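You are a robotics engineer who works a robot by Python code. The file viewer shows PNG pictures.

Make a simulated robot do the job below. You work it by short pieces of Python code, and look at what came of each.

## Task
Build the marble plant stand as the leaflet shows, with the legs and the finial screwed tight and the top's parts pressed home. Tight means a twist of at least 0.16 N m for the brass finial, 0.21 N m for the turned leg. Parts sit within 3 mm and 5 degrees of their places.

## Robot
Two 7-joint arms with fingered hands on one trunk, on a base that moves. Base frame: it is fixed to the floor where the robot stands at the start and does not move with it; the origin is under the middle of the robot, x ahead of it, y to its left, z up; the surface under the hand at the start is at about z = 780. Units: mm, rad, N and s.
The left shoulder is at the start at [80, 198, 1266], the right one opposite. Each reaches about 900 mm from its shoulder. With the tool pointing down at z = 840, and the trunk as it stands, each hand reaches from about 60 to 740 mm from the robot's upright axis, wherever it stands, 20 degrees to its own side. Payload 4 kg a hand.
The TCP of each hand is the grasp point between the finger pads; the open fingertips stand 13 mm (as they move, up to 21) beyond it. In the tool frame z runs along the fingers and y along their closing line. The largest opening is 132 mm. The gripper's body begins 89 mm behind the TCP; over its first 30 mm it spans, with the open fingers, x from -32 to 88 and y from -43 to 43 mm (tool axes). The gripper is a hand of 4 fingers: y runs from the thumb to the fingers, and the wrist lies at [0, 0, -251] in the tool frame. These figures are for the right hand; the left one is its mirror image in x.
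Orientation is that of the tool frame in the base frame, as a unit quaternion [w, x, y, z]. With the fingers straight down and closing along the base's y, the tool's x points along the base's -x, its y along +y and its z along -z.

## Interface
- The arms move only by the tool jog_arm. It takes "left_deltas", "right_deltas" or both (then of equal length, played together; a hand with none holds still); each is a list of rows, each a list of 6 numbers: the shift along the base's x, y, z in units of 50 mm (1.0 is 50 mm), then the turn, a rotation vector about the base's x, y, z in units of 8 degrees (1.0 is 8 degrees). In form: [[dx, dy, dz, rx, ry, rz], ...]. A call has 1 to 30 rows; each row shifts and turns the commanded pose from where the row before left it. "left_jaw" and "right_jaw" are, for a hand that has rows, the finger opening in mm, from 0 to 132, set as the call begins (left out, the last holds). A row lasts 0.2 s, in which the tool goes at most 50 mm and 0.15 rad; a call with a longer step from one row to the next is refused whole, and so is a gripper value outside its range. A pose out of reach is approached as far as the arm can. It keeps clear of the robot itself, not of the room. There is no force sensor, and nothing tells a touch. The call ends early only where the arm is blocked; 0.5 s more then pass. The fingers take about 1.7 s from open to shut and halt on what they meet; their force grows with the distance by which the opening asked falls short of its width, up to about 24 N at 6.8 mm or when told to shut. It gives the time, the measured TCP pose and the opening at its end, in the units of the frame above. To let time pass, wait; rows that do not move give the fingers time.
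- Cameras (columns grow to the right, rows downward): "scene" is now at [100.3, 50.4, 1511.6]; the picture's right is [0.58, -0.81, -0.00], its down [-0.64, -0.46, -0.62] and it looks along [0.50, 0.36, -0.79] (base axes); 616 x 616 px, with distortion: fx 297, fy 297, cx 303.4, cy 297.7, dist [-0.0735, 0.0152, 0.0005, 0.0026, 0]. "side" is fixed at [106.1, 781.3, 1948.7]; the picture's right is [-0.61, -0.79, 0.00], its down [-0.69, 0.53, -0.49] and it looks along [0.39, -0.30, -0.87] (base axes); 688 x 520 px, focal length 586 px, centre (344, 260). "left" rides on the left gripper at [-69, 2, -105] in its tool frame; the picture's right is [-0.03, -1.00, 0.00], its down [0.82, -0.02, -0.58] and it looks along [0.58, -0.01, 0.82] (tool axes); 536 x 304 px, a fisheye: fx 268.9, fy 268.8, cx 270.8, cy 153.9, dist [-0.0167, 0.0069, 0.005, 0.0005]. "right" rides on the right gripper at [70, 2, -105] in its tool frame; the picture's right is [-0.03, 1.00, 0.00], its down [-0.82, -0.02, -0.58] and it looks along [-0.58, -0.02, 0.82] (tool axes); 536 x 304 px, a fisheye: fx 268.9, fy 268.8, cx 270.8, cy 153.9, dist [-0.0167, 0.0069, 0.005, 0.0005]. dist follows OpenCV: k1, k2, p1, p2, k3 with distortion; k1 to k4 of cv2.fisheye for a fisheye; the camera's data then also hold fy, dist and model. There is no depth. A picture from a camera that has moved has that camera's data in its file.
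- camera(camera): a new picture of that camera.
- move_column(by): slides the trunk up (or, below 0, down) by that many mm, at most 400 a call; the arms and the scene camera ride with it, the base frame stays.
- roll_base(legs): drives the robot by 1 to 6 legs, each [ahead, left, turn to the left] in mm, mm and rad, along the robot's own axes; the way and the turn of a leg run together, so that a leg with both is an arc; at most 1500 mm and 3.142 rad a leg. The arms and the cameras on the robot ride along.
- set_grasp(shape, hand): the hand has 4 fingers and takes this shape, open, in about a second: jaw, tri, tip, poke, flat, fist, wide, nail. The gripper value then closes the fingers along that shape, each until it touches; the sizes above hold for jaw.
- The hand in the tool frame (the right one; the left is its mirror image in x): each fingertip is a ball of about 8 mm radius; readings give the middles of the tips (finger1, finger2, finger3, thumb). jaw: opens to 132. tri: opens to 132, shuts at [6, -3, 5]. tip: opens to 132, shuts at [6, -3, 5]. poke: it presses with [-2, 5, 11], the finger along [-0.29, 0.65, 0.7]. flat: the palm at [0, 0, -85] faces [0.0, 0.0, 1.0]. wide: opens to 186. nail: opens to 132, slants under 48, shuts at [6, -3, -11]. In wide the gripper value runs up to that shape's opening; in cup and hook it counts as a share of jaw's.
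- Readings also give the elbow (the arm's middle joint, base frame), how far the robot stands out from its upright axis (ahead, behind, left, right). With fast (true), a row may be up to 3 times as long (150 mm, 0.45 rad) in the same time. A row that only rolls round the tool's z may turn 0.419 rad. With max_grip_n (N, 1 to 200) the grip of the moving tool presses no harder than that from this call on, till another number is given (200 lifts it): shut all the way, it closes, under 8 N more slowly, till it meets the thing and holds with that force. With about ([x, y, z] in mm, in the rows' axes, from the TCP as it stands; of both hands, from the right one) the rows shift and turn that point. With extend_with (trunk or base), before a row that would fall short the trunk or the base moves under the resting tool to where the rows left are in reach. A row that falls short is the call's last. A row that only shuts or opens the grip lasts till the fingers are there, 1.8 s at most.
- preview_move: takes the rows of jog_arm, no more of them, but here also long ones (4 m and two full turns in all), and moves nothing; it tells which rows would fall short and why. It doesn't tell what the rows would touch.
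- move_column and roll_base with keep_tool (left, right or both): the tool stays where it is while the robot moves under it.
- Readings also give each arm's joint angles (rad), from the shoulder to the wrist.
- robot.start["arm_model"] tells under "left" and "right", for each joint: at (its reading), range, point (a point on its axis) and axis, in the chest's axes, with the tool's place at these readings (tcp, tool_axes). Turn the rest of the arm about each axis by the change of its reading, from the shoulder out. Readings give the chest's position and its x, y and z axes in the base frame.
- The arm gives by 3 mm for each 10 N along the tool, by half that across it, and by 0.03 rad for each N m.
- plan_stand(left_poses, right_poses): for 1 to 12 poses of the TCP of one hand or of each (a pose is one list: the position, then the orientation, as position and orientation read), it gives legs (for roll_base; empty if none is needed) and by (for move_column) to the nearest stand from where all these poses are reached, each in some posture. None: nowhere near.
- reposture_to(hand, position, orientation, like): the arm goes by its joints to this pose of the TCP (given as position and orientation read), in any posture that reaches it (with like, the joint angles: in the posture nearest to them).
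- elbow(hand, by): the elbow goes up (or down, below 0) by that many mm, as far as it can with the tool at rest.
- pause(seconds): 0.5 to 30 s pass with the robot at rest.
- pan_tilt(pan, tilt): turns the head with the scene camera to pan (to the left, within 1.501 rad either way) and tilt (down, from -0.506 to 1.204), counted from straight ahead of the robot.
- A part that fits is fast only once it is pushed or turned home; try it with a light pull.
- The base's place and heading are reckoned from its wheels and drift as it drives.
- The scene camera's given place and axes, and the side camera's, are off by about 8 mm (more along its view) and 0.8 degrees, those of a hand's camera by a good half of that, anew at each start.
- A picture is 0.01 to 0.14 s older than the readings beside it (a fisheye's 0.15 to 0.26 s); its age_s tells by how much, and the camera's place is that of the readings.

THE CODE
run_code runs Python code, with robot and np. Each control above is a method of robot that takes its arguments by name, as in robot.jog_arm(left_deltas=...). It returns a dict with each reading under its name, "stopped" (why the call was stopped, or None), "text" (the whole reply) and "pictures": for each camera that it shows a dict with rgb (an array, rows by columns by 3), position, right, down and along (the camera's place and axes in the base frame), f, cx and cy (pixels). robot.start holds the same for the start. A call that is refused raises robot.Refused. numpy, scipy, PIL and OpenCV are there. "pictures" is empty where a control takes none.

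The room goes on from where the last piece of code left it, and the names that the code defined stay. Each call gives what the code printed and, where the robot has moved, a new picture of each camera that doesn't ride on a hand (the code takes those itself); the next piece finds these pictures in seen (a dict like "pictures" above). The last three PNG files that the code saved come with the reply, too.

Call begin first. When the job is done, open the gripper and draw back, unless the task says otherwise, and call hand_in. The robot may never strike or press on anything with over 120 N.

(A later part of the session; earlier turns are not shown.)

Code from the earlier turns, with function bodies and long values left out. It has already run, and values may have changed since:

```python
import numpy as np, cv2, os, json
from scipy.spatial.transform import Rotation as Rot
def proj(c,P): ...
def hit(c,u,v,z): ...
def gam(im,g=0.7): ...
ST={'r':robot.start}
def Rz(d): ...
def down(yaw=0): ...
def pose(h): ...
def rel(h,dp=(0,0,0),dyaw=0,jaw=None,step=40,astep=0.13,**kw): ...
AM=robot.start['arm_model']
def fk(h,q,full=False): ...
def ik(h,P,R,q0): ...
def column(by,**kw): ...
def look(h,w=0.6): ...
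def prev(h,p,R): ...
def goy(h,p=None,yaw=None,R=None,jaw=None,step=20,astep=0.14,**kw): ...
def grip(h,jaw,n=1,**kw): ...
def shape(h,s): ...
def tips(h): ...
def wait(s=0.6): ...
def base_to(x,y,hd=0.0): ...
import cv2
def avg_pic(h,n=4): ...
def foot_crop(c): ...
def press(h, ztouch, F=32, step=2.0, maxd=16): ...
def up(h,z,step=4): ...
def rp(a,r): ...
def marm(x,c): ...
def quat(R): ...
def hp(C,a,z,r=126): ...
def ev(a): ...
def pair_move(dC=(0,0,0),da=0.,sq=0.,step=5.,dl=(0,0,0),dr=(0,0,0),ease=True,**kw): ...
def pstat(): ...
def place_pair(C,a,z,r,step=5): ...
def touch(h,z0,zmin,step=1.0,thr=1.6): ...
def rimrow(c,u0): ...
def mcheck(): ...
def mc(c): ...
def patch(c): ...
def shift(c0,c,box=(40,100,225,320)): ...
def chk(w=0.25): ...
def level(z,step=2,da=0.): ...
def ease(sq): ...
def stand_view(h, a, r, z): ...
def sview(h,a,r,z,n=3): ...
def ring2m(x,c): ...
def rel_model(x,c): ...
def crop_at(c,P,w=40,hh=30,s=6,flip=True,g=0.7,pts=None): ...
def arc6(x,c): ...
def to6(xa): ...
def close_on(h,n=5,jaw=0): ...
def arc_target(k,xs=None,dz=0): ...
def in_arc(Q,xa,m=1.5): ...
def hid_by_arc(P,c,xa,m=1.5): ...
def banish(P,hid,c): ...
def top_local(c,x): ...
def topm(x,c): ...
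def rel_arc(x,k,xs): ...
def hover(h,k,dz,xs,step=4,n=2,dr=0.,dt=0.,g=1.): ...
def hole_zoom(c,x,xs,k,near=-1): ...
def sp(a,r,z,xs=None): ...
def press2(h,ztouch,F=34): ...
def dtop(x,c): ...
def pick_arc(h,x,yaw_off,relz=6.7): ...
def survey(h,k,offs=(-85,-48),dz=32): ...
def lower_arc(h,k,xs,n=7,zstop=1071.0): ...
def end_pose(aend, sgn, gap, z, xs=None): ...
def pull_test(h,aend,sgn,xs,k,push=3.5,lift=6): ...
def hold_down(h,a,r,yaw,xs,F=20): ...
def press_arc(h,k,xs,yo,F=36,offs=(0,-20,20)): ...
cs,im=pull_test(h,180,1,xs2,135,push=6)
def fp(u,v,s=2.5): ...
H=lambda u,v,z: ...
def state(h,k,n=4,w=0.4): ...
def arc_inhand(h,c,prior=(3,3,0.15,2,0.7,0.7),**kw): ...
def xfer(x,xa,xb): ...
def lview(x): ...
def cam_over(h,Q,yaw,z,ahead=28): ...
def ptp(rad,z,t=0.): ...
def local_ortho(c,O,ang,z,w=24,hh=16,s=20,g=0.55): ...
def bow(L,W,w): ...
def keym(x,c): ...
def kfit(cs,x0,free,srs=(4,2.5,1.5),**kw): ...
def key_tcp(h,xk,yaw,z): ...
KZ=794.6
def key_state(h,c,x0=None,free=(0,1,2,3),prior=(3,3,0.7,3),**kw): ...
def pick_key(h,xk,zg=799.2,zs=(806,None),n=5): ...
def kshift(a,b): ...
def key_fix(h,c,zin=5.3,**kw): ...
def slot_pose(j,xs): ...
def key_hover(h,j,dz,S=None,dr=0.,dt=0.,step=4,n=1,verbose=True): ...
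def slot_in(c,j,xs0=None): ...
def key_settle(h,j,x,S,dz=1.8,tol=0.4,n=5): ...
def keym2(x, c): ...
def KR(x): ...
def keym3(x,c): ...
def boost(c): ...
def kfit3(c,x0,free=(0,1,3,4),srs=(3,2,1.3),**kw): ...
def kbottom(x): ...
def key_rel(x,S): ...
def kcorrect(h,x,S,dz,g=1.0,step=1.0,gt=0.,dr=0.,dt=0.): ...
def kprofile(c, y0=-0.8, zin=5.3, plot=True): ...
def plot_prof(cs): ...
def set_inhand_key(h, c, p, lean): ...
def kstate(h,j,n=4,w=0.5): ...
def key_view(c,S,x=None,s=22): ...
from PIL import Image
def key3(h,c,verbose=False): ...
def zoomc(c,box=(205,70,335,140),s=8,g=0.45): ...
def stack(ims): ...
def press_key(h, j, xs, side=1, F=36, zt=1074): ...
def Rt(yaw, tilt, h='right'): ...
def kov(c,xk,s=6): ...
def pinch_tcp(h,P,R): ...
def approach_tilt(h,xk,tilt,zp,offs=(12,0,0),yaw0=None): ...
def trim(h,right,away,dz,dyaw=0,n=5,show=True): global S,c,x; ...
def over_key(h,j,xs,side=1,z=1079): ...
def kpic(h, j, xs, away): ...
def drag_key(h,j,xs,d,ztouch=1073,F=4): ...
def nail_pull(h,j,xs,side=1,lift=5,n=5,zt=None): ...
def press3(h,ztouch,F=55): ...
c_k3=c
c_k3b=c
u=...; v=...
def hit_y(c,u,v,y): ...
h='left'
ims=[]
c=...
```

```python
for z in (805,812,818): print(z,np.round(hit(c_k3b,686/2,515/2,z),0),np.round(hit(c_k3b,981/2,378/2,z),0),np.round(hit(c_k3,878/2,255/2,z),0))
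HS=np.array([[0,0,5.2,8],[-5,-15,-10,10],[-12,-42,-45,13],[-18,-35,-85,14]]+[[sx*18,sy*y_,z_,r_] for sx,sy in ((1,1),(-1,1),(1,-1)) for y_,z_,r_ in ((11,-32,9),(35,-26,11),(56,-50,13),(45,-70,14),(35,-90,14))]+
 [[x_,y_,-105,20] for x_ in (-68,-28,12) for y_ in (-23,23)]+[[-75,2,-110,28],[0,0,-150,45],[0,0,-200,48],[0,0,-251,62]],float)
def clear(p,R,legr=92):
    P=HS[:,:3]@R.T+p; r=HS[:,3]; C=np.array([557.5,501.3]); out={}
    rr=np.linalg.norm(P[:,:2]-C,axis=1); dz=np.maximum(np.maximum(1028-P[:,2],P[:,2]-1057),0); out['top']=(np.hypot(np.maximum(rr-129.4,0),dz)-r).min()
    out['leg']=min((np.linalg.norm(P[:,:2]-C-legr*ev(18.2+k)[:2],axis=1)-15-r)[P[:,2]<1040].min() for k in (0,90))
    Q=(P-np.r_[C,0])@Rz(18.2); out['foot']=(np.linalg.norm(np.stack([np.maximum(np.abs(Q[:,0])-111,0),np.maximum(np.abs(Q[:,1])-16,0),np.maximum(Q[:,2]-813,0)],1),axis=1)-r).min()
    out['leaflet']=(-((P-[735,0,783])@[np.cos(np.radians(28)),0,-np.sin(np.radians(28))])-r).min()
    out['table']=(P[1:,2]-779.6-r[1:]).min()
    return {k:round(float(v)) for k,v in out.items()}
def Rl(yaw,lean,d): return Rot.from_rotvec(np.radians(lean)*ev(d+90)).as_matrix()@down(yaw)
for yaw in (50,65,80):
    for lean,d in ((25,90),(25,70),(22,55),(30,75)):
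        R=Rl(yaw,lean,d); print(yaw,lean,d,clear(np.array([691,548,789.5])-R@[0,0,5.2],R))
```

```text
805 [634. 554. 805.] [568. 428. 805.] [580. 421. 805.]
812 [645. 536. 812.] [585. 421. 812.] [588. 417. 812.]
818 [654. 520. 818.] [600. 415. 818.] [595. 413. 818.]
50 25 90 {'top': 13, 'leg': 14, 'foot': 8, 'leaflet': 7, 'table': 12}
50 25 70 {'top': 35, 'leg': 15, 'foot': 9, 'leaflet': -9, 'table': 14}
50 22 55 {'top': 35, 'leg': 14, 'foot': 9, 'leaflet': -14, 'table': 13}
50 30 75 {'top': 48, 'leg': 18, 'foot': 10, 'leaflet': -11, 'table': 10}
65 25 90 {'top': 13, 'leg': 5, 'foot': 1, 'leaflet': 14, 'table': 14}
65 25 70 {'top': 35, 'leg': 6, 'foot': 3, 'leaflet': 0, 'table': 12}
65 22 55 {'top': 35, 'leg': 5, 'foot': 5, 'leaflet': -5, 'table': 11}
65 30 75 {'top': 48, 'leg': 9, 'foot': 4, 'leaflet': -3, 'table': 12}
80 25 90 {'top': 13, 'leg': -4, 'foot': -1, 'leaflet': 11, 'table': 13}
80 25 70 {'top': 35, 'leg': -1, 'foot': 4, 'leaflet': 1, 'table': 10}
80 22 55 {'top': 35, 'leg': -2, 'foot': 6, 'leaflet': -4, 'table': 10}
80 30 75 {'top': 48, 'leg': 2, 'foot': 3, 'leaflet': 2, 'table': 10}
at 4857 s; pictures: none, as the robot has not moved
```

```python
R=Rl(50,27,90); tp=np.array([0,0,5.2]); print(clear(np.array([691,548,789.5])-R@tp,R),clear(np.array([691,548,812])-R@tp,R))
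goy(h,np.array([660,680,850])-R@tp,R=R,step=15); prev(h,np.array([691,548,789.5])-R@tp,R)
goy(h,np.array([688,610,822])-R@tp,R=R,step=10); wait(0.5); c=avg_pic(h,3); print(c['kp'],ST['r']['left_elbow'],ST['r']['chest position'])
im=cv2.resize(gam(c['rgb'],0.7),None,fx=2,fy=2,interpolation=cv2.INTER_CUBIC); u,v=proj(c,np.array([691,564.5,KZ]))*2; cv2.circle(im,(int(u),int(v)),3,(255,0,0),-1); Image.fromarray(im).save('a.png')
```

```text
{'top': 20, 'leg': 15, 'foot': 9, 'leaflet': 6, 'table': 10} {'top': 19, 'leg': 15, 'foot': 19, 'leaflet': 16, 'table': 33}
left hand would fall short: row 1, 2, 3, 4, 5, 6 (row 1: joint 5 at its end (1 is at the shoulder); short by 25.0 mm and 0.0 rad; another posture of the arm reaches the last pose; with extend_with the robot looks for a place from which the rows are in reach)
left fingertips at the last pose, as now bent (base frame): [[695.0, 582.0, 813.0], [672.0, 558.0, 826.0], [689.0, 545.0, 832.0], [692.0, 546.0, 789.0]]
NOTE: ['left hand out of reach, approached as far as the arm can: row 1 (row 1: joint 5 at its end (1 is at the shoulder); short by 10.0 mm and 0.0 rad)']
Traceback (most recent call last):
  File "code394", line 3, in <module>
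    goy(h,np.array([688,610,822])-R@tp,R=R,step=10); wait(0.5); c=avg_pic(h,3); print(c['kp'],ST['r']['left_elbow'],ST['r']['chest position'])
    ~~~^^^^^^^^^^^^^^^^^^^^^^^^^^^^^^^^^^^^^^^^^^^^
  File "code31", line 4, in goy
    def goy(h,p=None,yaw=None,R=None,jaw=None,step=20,astep=0.14,**kw): return _goy(h,p,yaw,R,jaw,step,astep,**kw)
                                                                               ~~~~^^^^^^^^^^^^^^^^^^^^^^^^^^^^^^^
  File "code13", line 22, in goy
    return jog(h,rows,jaw,**kw)
  File "code6", line 12, in jog
    sync(h); raise Short(str(r.get('stopped'))+str(odd))
             ^^^^^^^^^^^^^^^^^^^^^^^^^^^^^^^^^^^^^^^^^^^
Short: None['left hand out of reach, approached as far as the arm can: row 1 (row 1: joint 5 at its end (1 is at the shoulder); short by 10.0 mm and 0.0 rad)']
at 4860 s; pictures: scene, side
```

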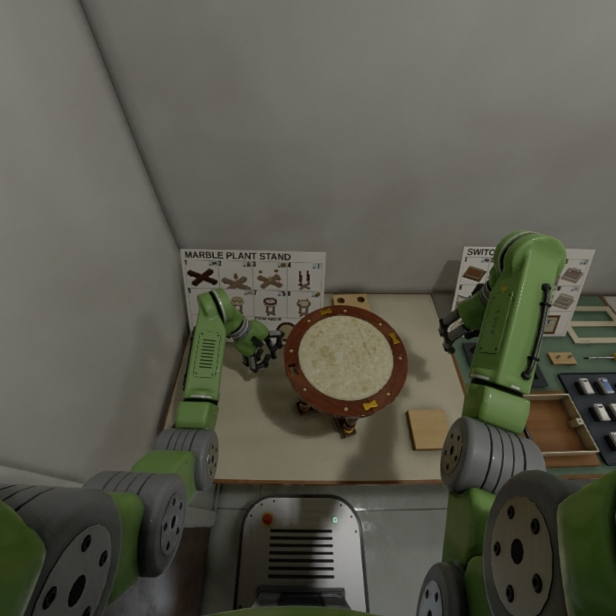

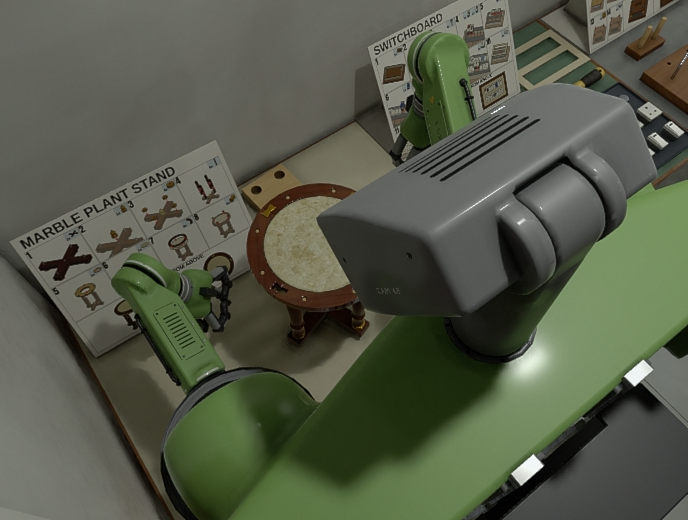

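```python
print(ST['r']['left_joint angles'],ST['r']['left_elbow'],pose(h)[0],ST['r']['stands out'],ST['r']['chest position'],ST['r']['chest axes'])
am=robot.start['arm_model']['left']; print(am)
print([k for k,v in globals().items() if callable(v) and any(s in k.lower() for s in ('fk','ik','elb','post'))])
```

```text
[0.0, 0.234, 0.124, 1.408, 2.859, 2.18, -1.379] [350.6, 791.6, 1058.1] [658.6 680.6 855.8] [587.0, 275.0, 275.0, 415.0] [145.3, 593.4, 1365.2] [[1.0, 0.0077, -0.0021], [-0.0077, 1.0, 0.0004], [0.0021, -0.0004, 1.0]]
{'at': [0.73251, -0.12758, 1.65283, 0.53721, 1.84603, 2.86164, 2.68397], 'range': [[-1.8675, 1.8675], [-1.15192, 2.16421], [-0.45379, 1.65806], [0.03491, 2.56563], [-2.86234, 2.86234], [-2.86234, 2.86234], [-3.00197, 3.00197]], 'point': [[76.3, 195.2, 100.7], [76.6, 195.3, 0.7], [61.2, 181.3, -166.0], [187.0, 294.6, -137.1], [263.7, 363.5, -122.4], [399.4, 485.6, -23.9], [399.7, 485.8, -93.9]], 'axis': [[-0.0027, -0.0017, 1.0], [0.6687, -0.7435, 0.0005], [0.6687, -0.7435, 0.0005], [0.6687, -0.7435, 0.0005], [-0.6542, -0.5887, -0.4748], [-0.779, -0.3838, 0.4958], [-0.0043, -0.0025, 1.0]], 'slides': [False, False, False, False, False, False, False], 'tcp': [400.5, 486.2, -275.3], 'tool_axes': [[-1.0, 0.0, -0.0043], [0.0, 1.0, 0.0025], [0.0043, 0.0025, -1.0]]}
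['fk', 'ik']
at 4860 s; pictures: none, as the robot has not moved
```

```python
q0=np.array(ST['r']['left_joint angles']); ch=np.array(ST['r']['chest position'])
def arm_clear(q,ch):
    p,r,pts,ax=fk('left',q,True); pts=pts+ch; E,W=pts[3],pts[5]; P=E+(W-E)*np.linspace(0,1,15)[:,None]
    rr=np.linalg.norm(P[:,:2]-[557.5,501.3],axis=1); dz=np.maximum(np.maximum(1028-P[:,2],P[:,2]-1057),0)
    return round(float((np.hypot(np.maximum(rr-129.4,0),dz)-62).min())),np.round(E)
for dzc in (0,-60,-120,-180):
  for (yaw,lean,d) in ((50,27,90),(50,24,80)):
    R=Rl(yaw,lean,d); out=[]
    for qi in (q0,np.r_[q0[:4],0.8,-2.1,0.5]):
        c_=ch+[0,0,dzc]; o=[]
        for T in ([660,680,850],[691,548,789.5],[680,640,789.5]):
            q,e=ik('left',np.array(T)-R@tp-c_,R,qi); o.append((np.round(q[4:],2).tolist(),round(e)))
            if T[1]==548: ac=arm_clear(q,c_)
        print(dzc,(yaw,lean,d),o,ac)
```

```text
0 (50, 27, 90) [([2.85, 2.19, -1.39], 3), ([2.85, 1.86, -0.96], 55), ([2.85, 1.99, -1.23], 40)] (-25, array([ 387.,  734., 1074.]))
0 (50, 27, 90) [([0.96, -1.42, 2.5], 86), ([0.9, -1.45, 2.97], 0), ([1.0, -1.71, 2.97], 0)] (1, array([ 415.,  738., 1132.]))
0 (50, 24, 80) [([2.77, 2.24, -1.39], 3), ([2.85, 1.88, -0.98], 41), ([2.85, 1.99, -1.23], 22)] (-23, array([ 406.,  729., 1087.]))
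0 (50, 24, 80) [([0.99, -1.82, 2.99], 0), ([0.86, -1.45, 2.98], 0), ([1.01, -1.79, 2.99], 20)] (-4, array([ 444.,  726., 1159.]))
-60 (50, 27, 90) [([2.69, 2.46, -1.49], 1), ([2.85, 2.02, -1.03], 28), ([2.85, 2.14, -1.28], 11)] (-11, array([ 392.,  739., 1016.]))
-60 (50, 27, 90) [([1.05, -1.83, 2.96], 3), ([1.06, -1.68, 2.99], 54), ([1.0, -1.71, 2.97], 0)] (24, array([ 431.,  745., 1045.]))
-60 (50, 24, 80) [([2.64, 2.46, -1.47], 16), ([2.85, 2.03, -1.05], 12), ([2.83, 2.13, -1.27], 2)] (-11, array([ 411.,  733., 1029.]))
-60 (50, 24, 80) [([1.01, -1.86, 2.99], 7), ([0.91, -1.53, 2.99], 15), ([0.94, -1.71, 2.99], 1)] (2, array([ 434.,  733., 1129.]))
-120 (50, 27, 90) [([2.43, 2.81, -1.69], 2), ([2.85, 2.15, -1.07], 3), ([2.8, 2.28, -1.32], 3)] (3, array([399., 742., 963.]))
-120 (50, 27, 90) [([1.12, -1.92, 2.99], 21), ([0.98, -1.57, 2.99], 23), ([1.01, -1.73, 2.98], 1)] (12, array([ 399.,  747., 1083.]))
-120 (50, 24, 80) [([2.35, 2.85, -1.72], 18), ([2.8, 2.19, -1.09], 3), ([2.62, 2.46, -1.41], 3)] (-3, array([414., 735., 979.]))
-120 (50, 24, 80) [([1.09, -1.95, 2.99], 34), ([0.98, -1.63, 2.99], 41), ([1.0, -1.78, 2.99], 18)] (13, array([ 419.,  743., 1083.]))
-180 (50, 27, 90) [([2.4, 2.85, -1.73], 0), ([2.78, 2.3, -1.11], 5), ([2.63, 2.57, -1.43], 10)] (10, array([408., 740., 922.]))
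-180 (50, 27, 90) [([1.21, -2.02, 2.99], 55), ([0.96, -1.55, 2.93], 93), ([1.07, -1.82, 2.99], 24)] (17, array([ 547.,  707., 1146.]))
-180 (50, 24, 80) [([2.41, 2.82, -1.64], 51), ([2.7, 2.37, -1.15], 13), ([2.57, 2.56, -1.43], 17)] (4, array([422., 732., 929.]))
-180 (50, 24, 80) [([1.17, -2.04, 2.99], 67), ([1.03, -1.71, 2.99], 66), ([1.06, -1.86, 2.99], 43)] (25, array([ 400.,  752., 1038.]))
at 4860 s; pictures: none, as the robot has not moved
```

```python
def wr(a): return (a+np.pi)%(2*np.pi)-np.pi
def ik_all(h,P,R,slopes=np.radians(np.arange(-50,61,2.5))):
    m=AM[h]; at=np.array(m['at']); pt=np.array(m['point']); ax=np.array(m['axis']); ax/=np.linalg.norm(ax,axis=1)[:,None]; rg=np.array(m['range']); R0=np.array(m['tool_axes']).T
    W=P+R@(R0.T@(pt[5]-np.array(m['tcp']))); d0=pt[5]-pt[1]; az0=np.arctan2(d0[1],d0[0]); d=W-pt[1]; az=np.arctan2(d[1],d[0]); u0=np.array([np.cos(az0),np.sin(az0),0])
    pl=lambda v: complex(v@u0,v[2]); a1,a2,a3=pl(pt[2]-pt[1]),pl(pt[3]-pt[2]),pl(pt[5]-pt[3]); s=np.sign(np.cross(u0,[0,0,1])@ax[1]); w=complex(np.hypot(*d[:2]),d[2]); out=[]
    for sl in slopes:
        e=w-abs(a3)*np.exp(1j*sl); cb=(abs(e)**2-abs(a1)**2-abs(a2)**2)/(2*abs(a1)*abs(a2))
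        if abs(cb)>1: continue
        for b in (np.arccos(cb),-np.arccos(cb)):
            t1=np.angle(e)-np.angle(abs(a1)+abs(a2)*np.exp(1j*b)); r1=t1-np.angle(a1); r2=t1+b-np.angle(a2); r3=sl-np.angle(a3)
            q=at.copy(); q[:4]+=[wr(az-az0),s*wr(r1),s*wr(r2-r1),s*wr(r3-r2)]
            if ((q[:4]<rg[:4,0])|(q[:4]>rg[:4,1])).any(): continue
            Ra=Rot.from_rotvec(ax[0]*(q[0]-at[0])).as_matrix()@Rot.from_rotvec(ax[1]*s*r3).as_matrix(); M=Ra.T@R@R0.T; z=M@ax[6]
            k5,k6,k7=ax[4:]; A=k5@k7-(k5@k6)*(k6@k7); B=k5@np.cross(k6,k7); C=k5@z-(k5@k6)*(k6@k7)
            if abs(C)>np.hypot(A,B): continue
            for sg in (1,-1):
                t6=np.arctan2(B,A)+sg*np.arccos(C/np.hypot(A,B)); R6=Rot.from_rotvec(k6*t6).as_matrix(); v=R6@k7
                vp,zp=v-k5*(k5@v),z-k5*(k5@z); t5=np.arctan2(k5@np.cross(vp,zp),vp@zp); t7=Rot.from_matrix((Rot.from_rotvec(k5*t5).as_matrix()@R6).T@M).as_rotvec()@k7
                qq=q.copy(); qq[4:]=wr(at[4:]+[t5,t6,t7]); out.append((np.degrees(sl),qq,(rg[4:,1]-np.abs(qq[4:])).min()))
    return out
o=ik_all('left',pose(h)[0]-ch,pose(h)[1]); print([(round(a),np.round(q,2).tolist()) for a,q,m_ in o][:6])
for (bx,by) in ((145,593),(190,660)):
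 for cz in (1365,1300,1240):
  for (yaw,lean,d) in ((50,27,90),(50,34,90)):
    R=Rl(yaw,lean,d); c_=np.array([bx,by,cz]); o=ik_all('left',np.array([691,548,789.5])-R@tp-c_,R)
    for br in (1,-1):
        oo=[k for k in o if np.sign(k[1][5])==br]
        if oo:
            b=max(oo,key=lambda k:k[2]); print((bx,by,cz),(yaw,lean,d),'slopes',round(oo[0][0]),round(oo[-1][0]),'best',round(b[0]),np.round(b[1][4:],2),'margin %.2f'%b[2],arm_clear(b[1],c_))
```

```text
[(-20, [0.01, -0.14, 1.41, 0.06, 3.13, 1.64, -1.31]), (-20, [0.01, -0.14, 1.41, 0.06, 0.98, -1.64, 2.82]), (-18, [0.01, -0.15, 1.35, 0.19, 3.11, 1.69, -1.31]), (-18, [0.01, -0.15, 1.35, 0.19, 0.99, -1.69, 2.86]), (-15, [0.01, -0.16, 1.28, 0.31, 3.08, 1.75, -1.31]), (-15, [0.01, -0.16, 1.28, 0.31, 1.01, -1.75, 2.9])]
(145, 593, 1365) (50, 27, 90) slopes -28 -12 best -28 [-3.01  1.34 -1.02] margin -0.15 (1, array([ 427.,  735., 1160.]))
(145, 593, 1365) (50, 27, 90) slopes -28 -12 best -28 [ 0.88 -1.34  2.87] margin 0.13 (1, array([ 427.,  735., 1160.]))
(145, 593, 1365) (50, 34, 90) slopes -30 -15 best -30 [-2.86  1.33 -1.15] margin 0.00 (23, array([ 430.,  746., 1156.]))
(145, 593, 1365) (50, 34, 90) slopes -30 -15 best -30 [ 1.03 -1.33  2.74] margin 0.26 (23, array([ 430.,  746., 1156.]))
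(145, 593, 1300) (50, 27, 90) slopes -20 0 best 0 [ 2.99  1.89 -1.02] margin -0.13 (2, array([ 394.,  744., 1018.]))
(145, 593, 1300) (50, 27, 90) slopes -20 0 best 0 [ 1.06 -1.89 -2.95] margin 0.05 (2, array([ 394.,  744., 1018.]))
(145, 593, 1300) (50, 34, 90) slopes -20 -2 best -20 [-2.96  1.5  -1.1 ] margin -0.10 (23, array([ 408.,  750., 1107.]))
(145, 593, 1300) (50, 34, 90) slopes -20 -2 best -20 [ 1.05 -1.5   2.92] margin 0.09 (23, array([ 408.,  750., 1107.]))
(145, 593, 1240) (50, 27, 90) slopes -12 10 best 10 [ 2.87  2.12 -1.07] margin -0.01 (6, array([398., 742., 965.]))
(145, 593, 1240) (50, 27, 90) slopes -12 10 best 10 [ 1.19 -2.12 -2.75] margin 0.25 (6, array([398., 742., 965.]))
(145, 593, 1240) (50, 34, 90) slopes -12 7 best 7 [ 3.04  2.05 -1.08] margin -0.18 (30, array([392., 754., 962.]))
(145, 593, 1240) (50, 34, 90) slopes -12 7 best 7 [ 1.27 -2.05 -2.85] margin 0.16 (30, array([392., 754., 962.]))
(190, 660, 1365) (50, 27, 90) slopes -28 -10 best -28 [-2.99  1.24 -0.84] margin -0.13 (13, array([ 442.,  777., 1160.]))
(190, 660, 1365) (50, 27, 90) slopes -28 -10 best -28 [ 0.84 -1.24  2.99] margin 0.01 (13, array([ 442.,  777., 1160.]))
(190, 660, 1365) (50, 34, 90) slopes -30 -12 best -30 [-2.82  1.21 -0.97] margin 0.04 (35, array([ 443.,  788., 1156.]))
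(190, 660, 1365) (50, 34, 90) slopes -30 -12 best -30 [ 0.99 -1.21  2.84] margin 0.16 (35, array([ 443.,  788., 1156.]))
(190, 660, 1300) (50, 27, 90) slopes -20 2 best 2 [ 2.98  1.85 -0.84] margin -0.12 (14, array([ 411.,  791., 1005.]))
(190, 660, 1300) (50, 27, 90) slopes -20 2 best 2 [ 1.02 -1.85 -2.8 ] margin 0.20 (14, array([ 411.,  791., 1005.]))
(190, 660, 1300) (50, 34, 90) slopes -20 0 best -20 [-2.93  1.39 -0.92] margin -0.07 (35, array([ 422.,  796., 1107.]))
(190, 660, 1300) (50, 34, 90) slopes -20 0 best 0 [ 1.1  -1.77 -2.92] margin 0.08 (39, array([ 404.,  803., 1002.]))
(190, 660, 1240) (50, 27, 90) slopes -12 12 best 12 [ 2.87  2.08 -0.88] margin -0.01 (16, array([417., 788., 951.]))
(190, 660, 1240) (50, 27, 90) slopes -12 12 best 12 [ 1.14 -2.08 -2.61] margin 0.39 (16, array([417., 788., 951.]))
(190, 660, 1240) (50, 34, 90) slopes -12 10 best -12 [-3.01  1.52 -0.89] margin -0.15 (36, array([ 411.,  800., 1069.]))
(190, 660, 1240) (50, 34, 90) slopes -12 10 best 10 [ 1.2  -1.97 -2.73] margin 0.27 (41, array([409., 801., 949.]))
at 4860 s; pictures: none, as the robot has not moved
```

```python
res=[]
for yaw in (45,55,62):
  for lean in (22,25,28):
    for d in (75,82,90):
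        R=Rl(yaw,lean,d); P=np.array([691,548,789.5])-R@tp; cl=clear(P,R)
        if min(cl.values())<3 or cl['top']<12: continue
        for (bx,by) in ((145,593),(145,655),(195,655)):
          for cz in (1240,1190):
            c_=np.array([bx,by,cz]); oo=[k for k in ik_all('left',P-c_,R) if k[1][5]>0 and k[1][4]>0]
            if not oo: continue
            b=max(oo,key=lambda k:k[2]); res.append((round(b[2],2),arm_clear(b[1],c_)[0],(yaw,lean,d),(bx,by,cz),round(b[0]),cl))
for r_ in sorted([r_ for r_ in res if r_[0]>0.03],key=lambda r_:-r_[1])[:16]: print(r_)
print(ST['r']['trunk travel left (down, up)'])
```

```text
(np.float64(0.11), 27, (62, 28, 82), (195, 655, 1190), 20, {'top': 33, 'leg': 9, 'foot': 4, 'leaflet': 4, 'table': 13})
(np.float64(0.05), 23, (62, 28, 82), (145, 655, 1190), 15, {'top': 33, 'leg': 9, 'foot': 4, 'leaflet': 4, 'table': 13})
(np.float64(0.12), 21, (45, 28, 90), (195, 655, 1190), 22, {'top': 23, 'leg': 16, 'foot': 11, 'leaflet': 4, 'table': 9})
(np.float64(0.12), 21, (55, 28, 90), (195, 655, 1190), 22, {'top': 23, 'leg': 12, 'foot': 6, 'leaflet': 7, 'table': 10})
(np.float64(0.12), 21, (62, 28, 90), (195, 655, 1190), 22, {'top': 23, 'leg': 8, 'foot': 3, 'leaflet': 11, 'table': 11})
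(np.float64(0.13), 18, (62, 28, 82), (145, 593, 1190), 18, {'top': 33, 'leg': 9, 'foot': 4, 'leaflet': 4, 'table': 13})
(np.float64(0.19), 16, (55, 25, 82), (195, 655, 1190), 20, {'top': 23, 'leg': 11, 'foot': 6, 'leaflet': 3, 'table': 14})
(np.float64(0.19), 16, (62, 25, 82), (195, 655, 1190), 20, {'top': 23, 'leg': 7, 'foot': 3, 'leaflet': 6, 'table': 14})
(np.float64(0.06), 14, (55, 25, 82), (195, 655, 1240), 12, {'top': 23, 'leg': 11, 'foot': 6, 'leaflet': 3, 'table': 14})
(np.float64(0.06), 14, (62, 25, 82), (195, 655, 1240), 12, {'top': 23, 'leg': 7, 'foot': 3, 'leaflet': 6, 'table': 14})
(np.float64(0.08), 13, (45, 28, 90), (145, 593, 1190), 18, {'top': 23, 'leg': 16, 'foot': 11, 'leaflet': 4, 'table': 9})
(np.float64(0.08), 13, (55, 28, 90), (145, 593, 1190), 18, {'top': 23, 'leg': 12, 'foot': 6, 'leaflet': 7, 'table': 10})
(np.float64(0.08), 13, (62, 28, 90), (145, 593, 1190), 18, {'top': 23, 'leg': 8, 'foot': 3, 'leaflet': 11, 'table': 11})
(np.float64(0.11), 12, (55, 25, 82), (145, 655, 1190), 15, {'top': 23, 'leg': 11, 'foot': 6, 'leaflet': 3, 'table': 14})
(np.float64(0.11), 12, (62, 25, 82), (145, 655, 1190), 15, {'top': 23, 'leg': 7, 'foot': 3, 'leaflet': 6, 'table': 14})
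(np.float64(0.19), 10, (45, 25, 90), (195, 655, 1190), 22, {'top': 13, 'leg': 15, 'foot': 10, 'leaflet': 6, 'table': 11})
[-779.0, 61.0]
at 4860 s; pictures: none, as the robot has not moved
```

```python
goy(h,[620,770,900],60,step=15); goy(h,[620,740,1050],60,step=20)
goy('right',[480,30,1075],-30,step=25); goy('right',[250,-110,1085],-70,step=25)
print(ST['r']['right_elbow'],ST['r']['stands out'])
base_to(170,650); print(ST['r']['stands out'],pose('right')[0],pose('left')[0],ST['r']['left_elbow'],ST['r']['right_elbow'],ST['r']['chest position'])
```

```text
[231.6, 187.8, 1242.6] [539.0, 275.0, 275.0, 765.0]
base [175.1, 650.6, 0.001] None
[543.0, 275.0, 277.0, 758.0] [ 280.9  -51.4 1086.7] [ 658.2  801.7 1048. ] [370.8, 831.9, 1190.0] [264.2, 242.6, 1246.5] [179.5, 653.0, 1378.8]
at 4871 s; pictures: scene, side
```

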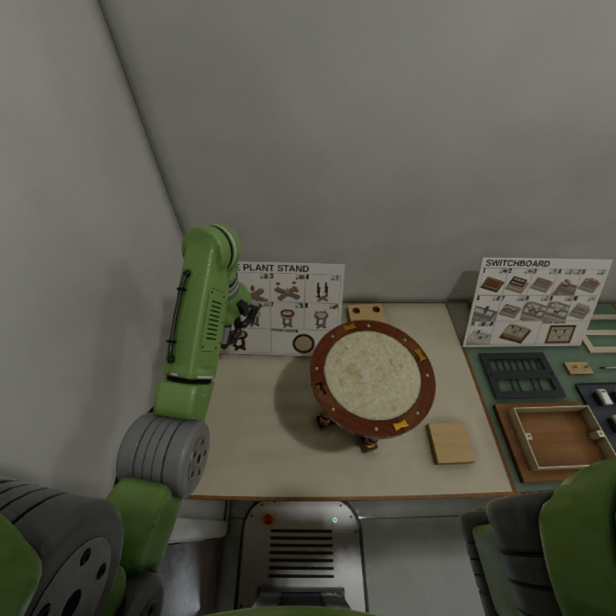

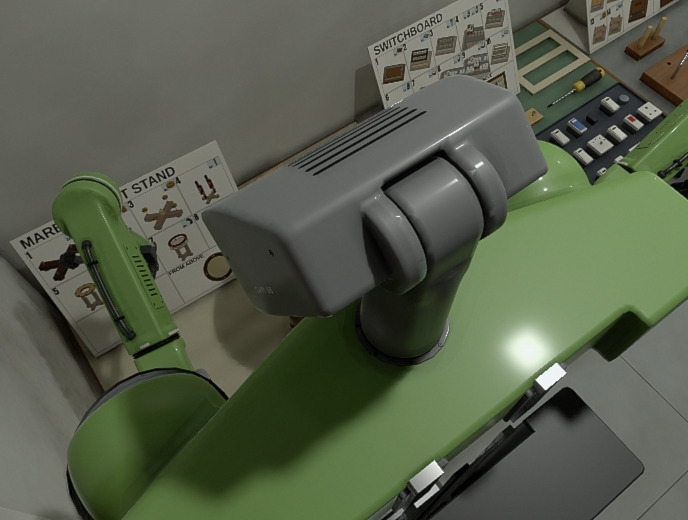

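```python
r=column(-100); print(r.get('stopped'),ST['r']['chest position']); r=column(-85); print(r.get('stopped'),ST['r']['chest position'],pose('right')[0],pose('left')[0],ST['r']['left_elbow'])
R=Rl(54,28,90); goy(h,np.array([665,690,850])-R@tp,R=R,step=15); print(ST['r']['left_joint angles'],ST['r']['left_elbow'])
prev(h,np.array([691,548,789.5])-R@tp,R)
wait(0.4); c=avg_pic(h,3)
im=cv2.resize(gam(c['rgb'],0.7),None,fx=2,fy=2,interpolation=cv2.INTER_CUBIC); u,v=proj(c,np.array([691,564.5,KZ]))*2; cv2.circle(im,(int(u),int(v)),3,(255,0,0),-1); Image.fromarray(im).save('a.png')
```

```text
None [176.1, 647.4, 1280.7]
None [175.9, 647.3, 1196.3] [278.9 -54.9 899.1] [655.9 796.5 866. ] [372.3, 832.0, 1003.6]
[-0.084, -0.204, 1.145, 1.091, 2.67, 2.52, -1.328] [379.3, 841.2, 970.6]
every row is in reach
left fingertips at the last pose, as now bent (base frame): [[694.0, 585.0, 812.0], [672.0, 559.0, 826.0], [690.0, 548.0, 832.0], [692.0, 549.0, 789.0]]
at 4877 s; pictures: scene, side, a.png
```

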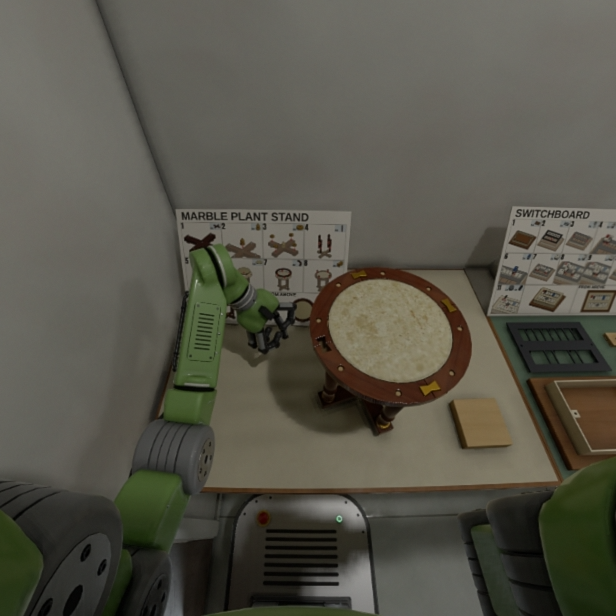

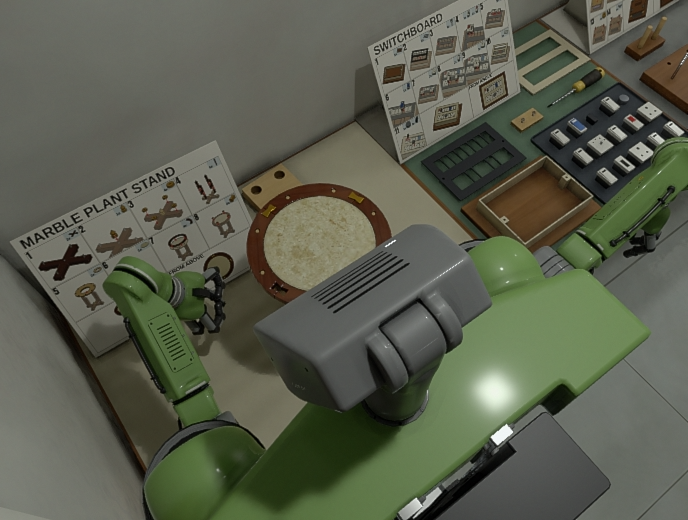

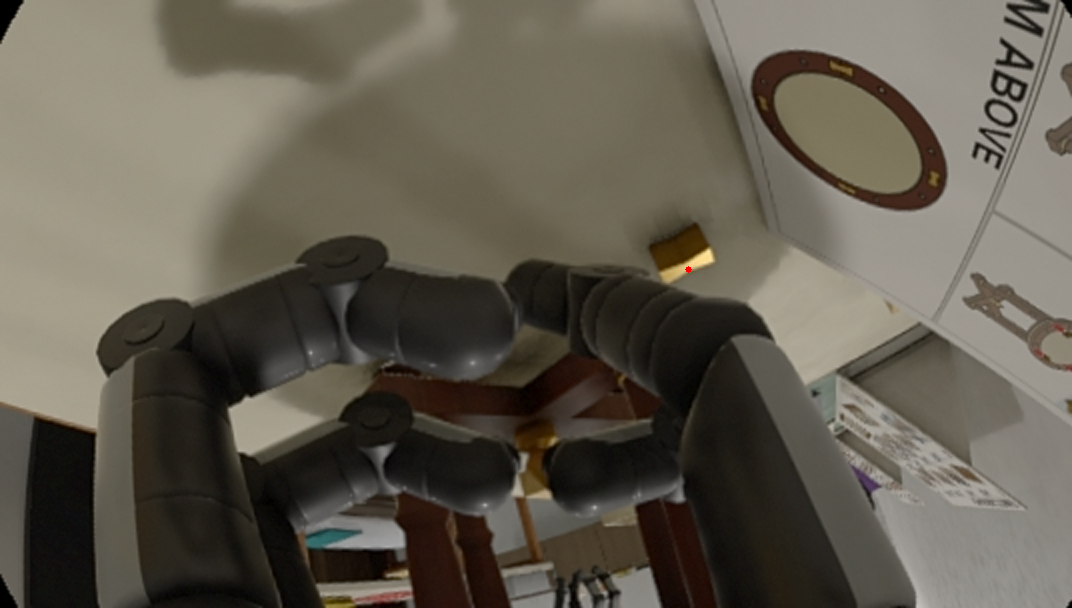

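```python
def tip_to(T,step=5):
    c=look(h,0.2); T0=c['kp']+c['kR']@tips(h)[3]; rel(h,np.array(T,float)-T0,step=step); c=avg_pic(h,3) if wait(0.4) else None; print('tip',np.round(c['kp']+c['kR']@tips(h)[3],1),'elbow',ST['r']['left_elbow']); return c
c=tip_to([688,615,820],8)
xk4=kfit([c],np.r_[691,564.5,KZ,-4.7,0,0],[0,1,3],srs=(6,4,2.5,1.5)); print('leaflet edge',[np.round(hit(c,u,v,781),0) for u,v in []])
Image.fromarray(cv2.resize(gam(c['rgb'],0.7),None,fx=2,fy=2,interpolation=cv2.INTER_CUBIC)).save('a.png'); Image.fromarray(kov(c,xk4)).save('b.png')
```

```text
tip [687.8 617.1 819.8] elbow [404.7, 810.3, 958.1]
fit [689.4  564.77 794.6   -4.85   0.     0.  ] n 5 med px 0.03
leaflet edge []
at 4882 s; pictures: scene, side, a.png, b.png
```

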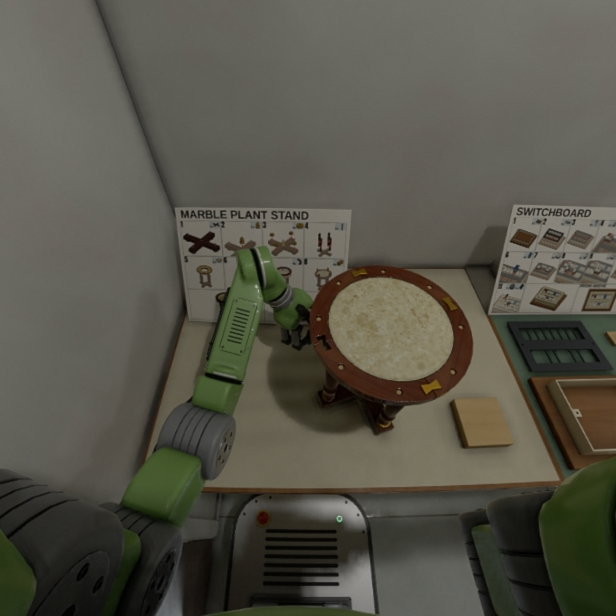

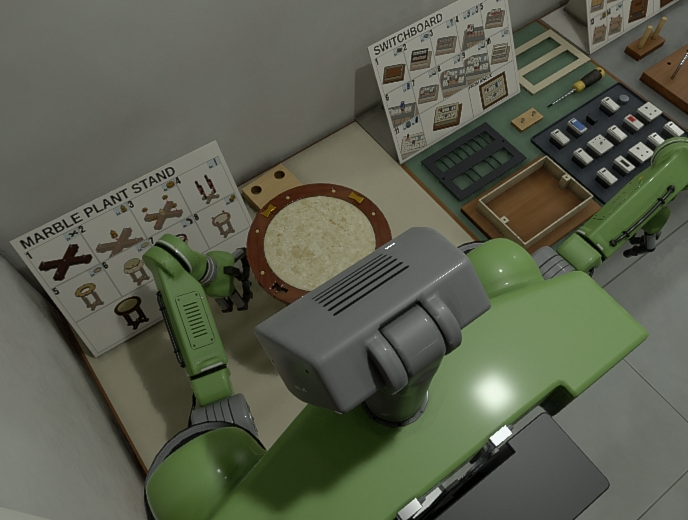

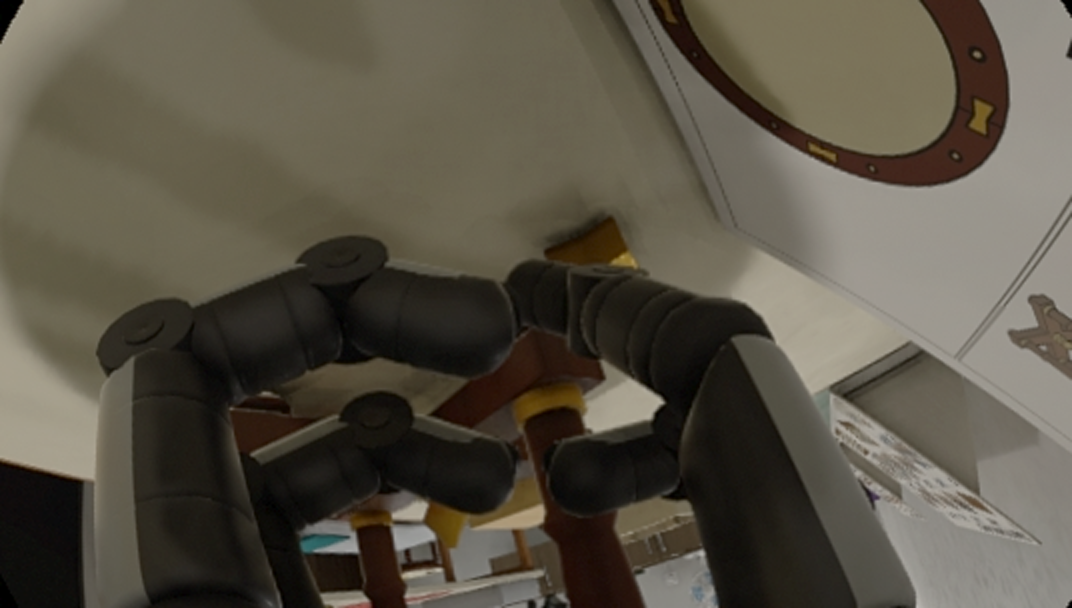

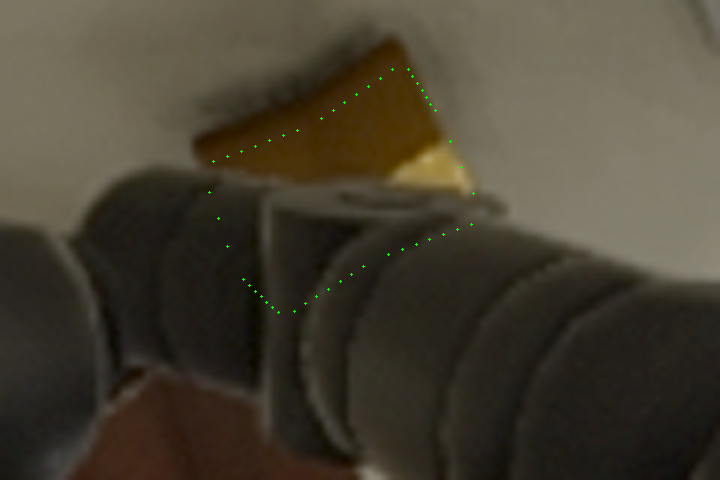

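```python
A,B=hit(c,545/2,255/2,779.6),hit(c,612/2,215/2,779.6); print(A,B,'leaflet',hit(c,725/2,226/2,779.6),hit(c,610/2,5/2,779.6))
c=tip_to([690,575,817],5)
Image.fromarray(cv2.resize(gam(c['rgb'],0.7),None,fx=2,fy=2,interpolation=cv2.INTER_CUBIC)).save('a.png')
```

```text
[677.88 574.33 779.6 ] [704.35 574.86 779.6 ] leaflet [735.88 533.3  779.6 ] [736.78 643.79 779.6 ]
tip [689.6 573.5 818.4] elbow [411.5, 794.5, 962.1]
at 4885 s; pictures: scene, side, a.png
```

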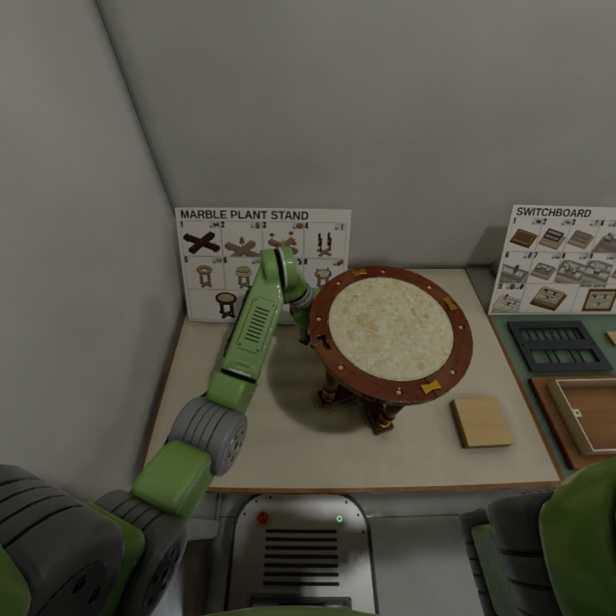

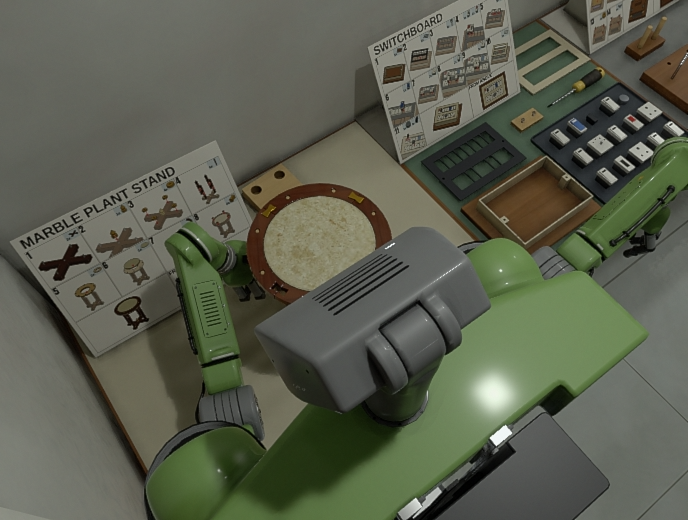

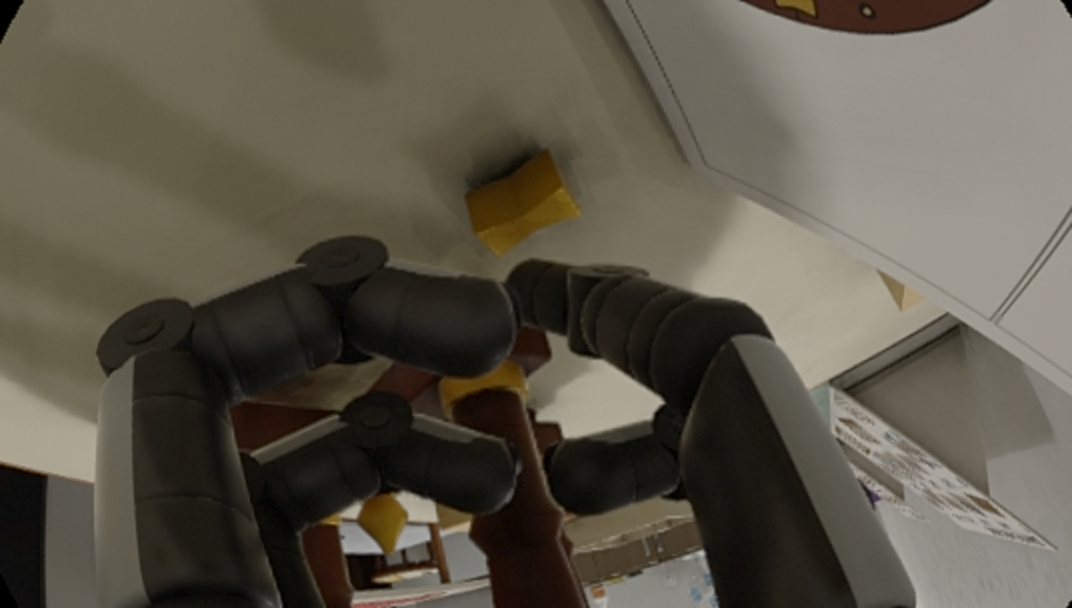

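```python
xk4=kfit([c],np.r_[691,568,KZ,-2,0,0],[0,1,3],srs=(6,4,2.5,1.5)); i0=kov(c,xk4)
T=np.r_[xk4[:2],0]+16*ev(xk4[3]-90); print(T)
c=tip_to([T[0],T[1],812],3); xk4=kfit([c],xk4,[0,1,3],srs=(4,2.5,1.5)); T=np.r_[xk4[:2],0]+16*ev(xk4[3]-90); print(T)
c=tip_to([T[0],T[1],800],2); xk4=kfit([c],xk4,[0,1,3],srs=(4,2.5,1.5))
Image.fromarray(cv2.resize(gam(c['rgb'],0.7),None,fx=2,fy=2,interpolation=cv2.INTER_CUBIC)).save('a.png'); Image.fromarray(stack([i0,kov(c,xk4)])).save('b.png')
```

```text
fit [691.93 568.75 794.6   -5.77   0.     0.  ] n 39 med px 0.05
[690.32 552.83   0.  ]
tip [691.4 552.6 811.9] elbow [415.1, 785.4, 958.6]
fit [691.14 567.57 794.6   -5.37   0.     0.  ] n 38 med px 0.06
[689.65 551.64   0.  ]
tip [689.9 551.7 800.6] elbow [412.8, 783.0, 952.3]
fit [692.29 569.45 794.6   -5.38   0.     0.  ] n 21 med px 0.05
at 4891 s; pictures: scene, side, a.png, b.png
```

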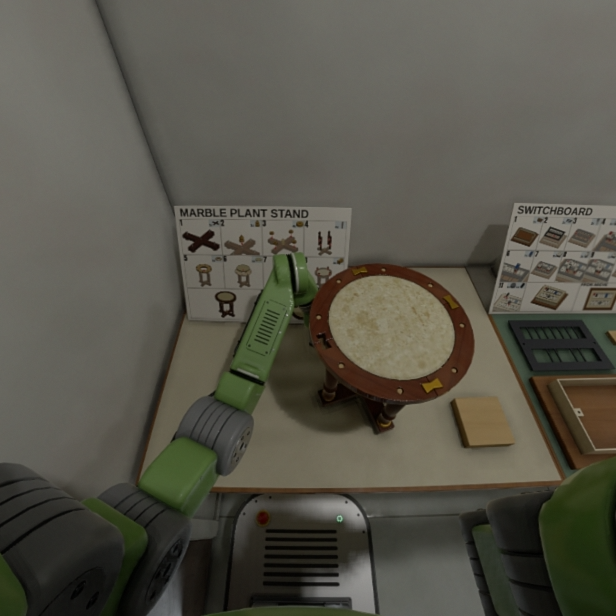

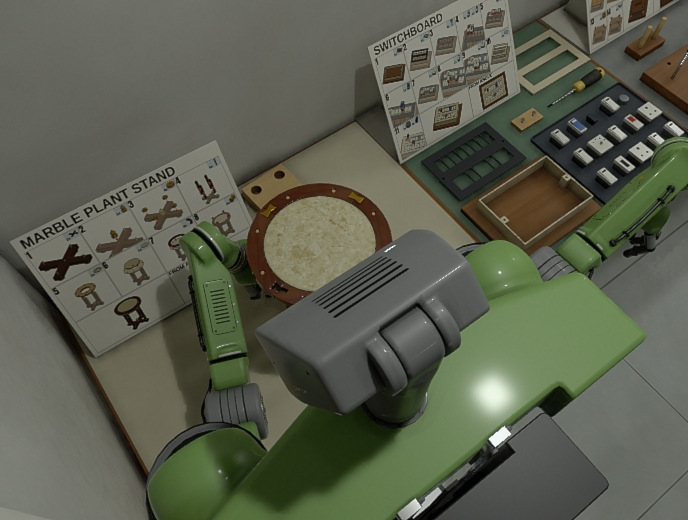

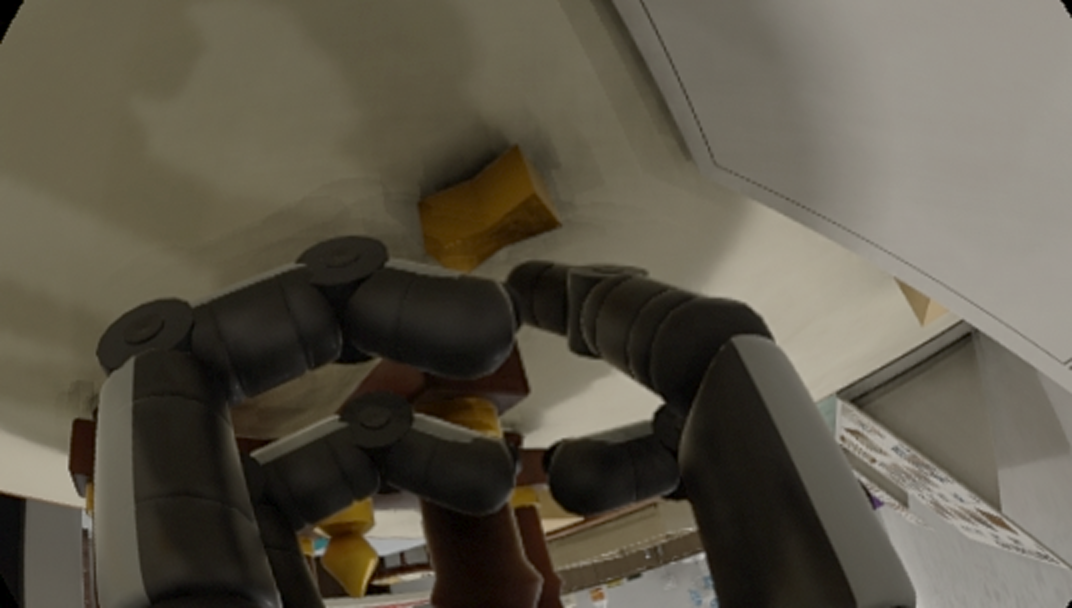

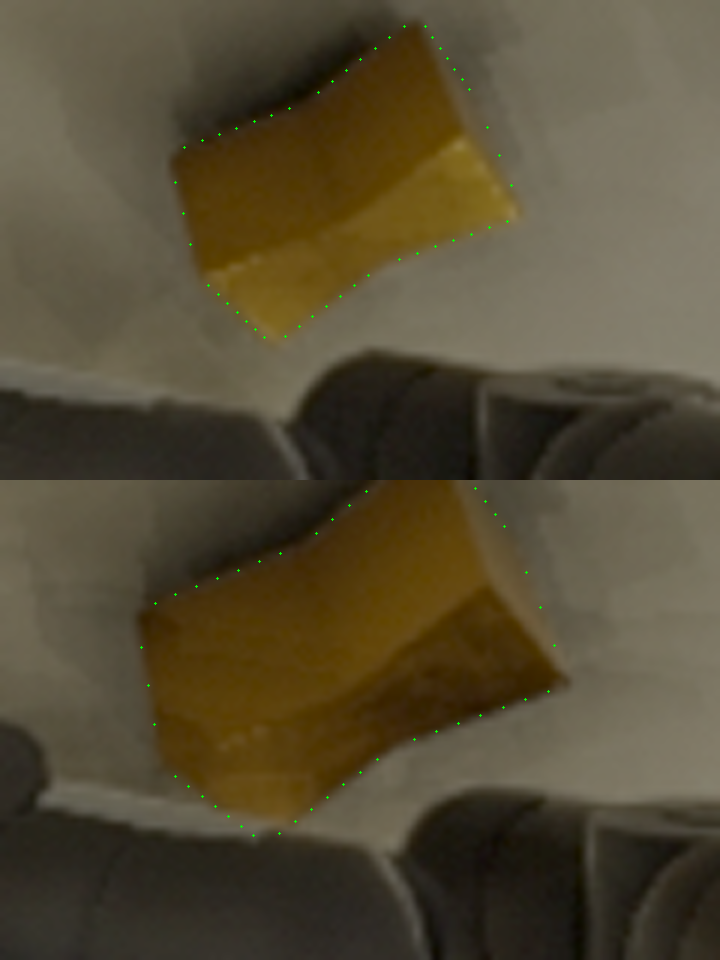

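```python
T=np.r_[xk4[:2],0]+15.5*ev(xk4[3]-90)
c=tip_to([T[0],T[1],790],1.5); ims=[zoomc(c,(200,75,320,165),s=4,g=0.6)]
for i in range(3):
    rel(h,(8 if i==0 else 12)*ev(88),step=2); wait(0.3); c=avg_pic(h,2); ims.append(zoomc(c,(200,75,320,165),s=4,g=0.6)); print(np.round(c['kp']+c['kR']@tips(h)[3],1))
Image.fromarray(np.vstack([np.hstack(ims[:2]),np.hstack(ims[2:])])).save('b.png')
```

```text
tip [691.3 554.7 788.7] elbow [412.1, 787.1, 945.5]
[691.4 561.2 790.2]
[689.9 572.2 789.6]
[690.4 585.3 790.3]
at 4899 s; pictures: scene, side, b.png
```

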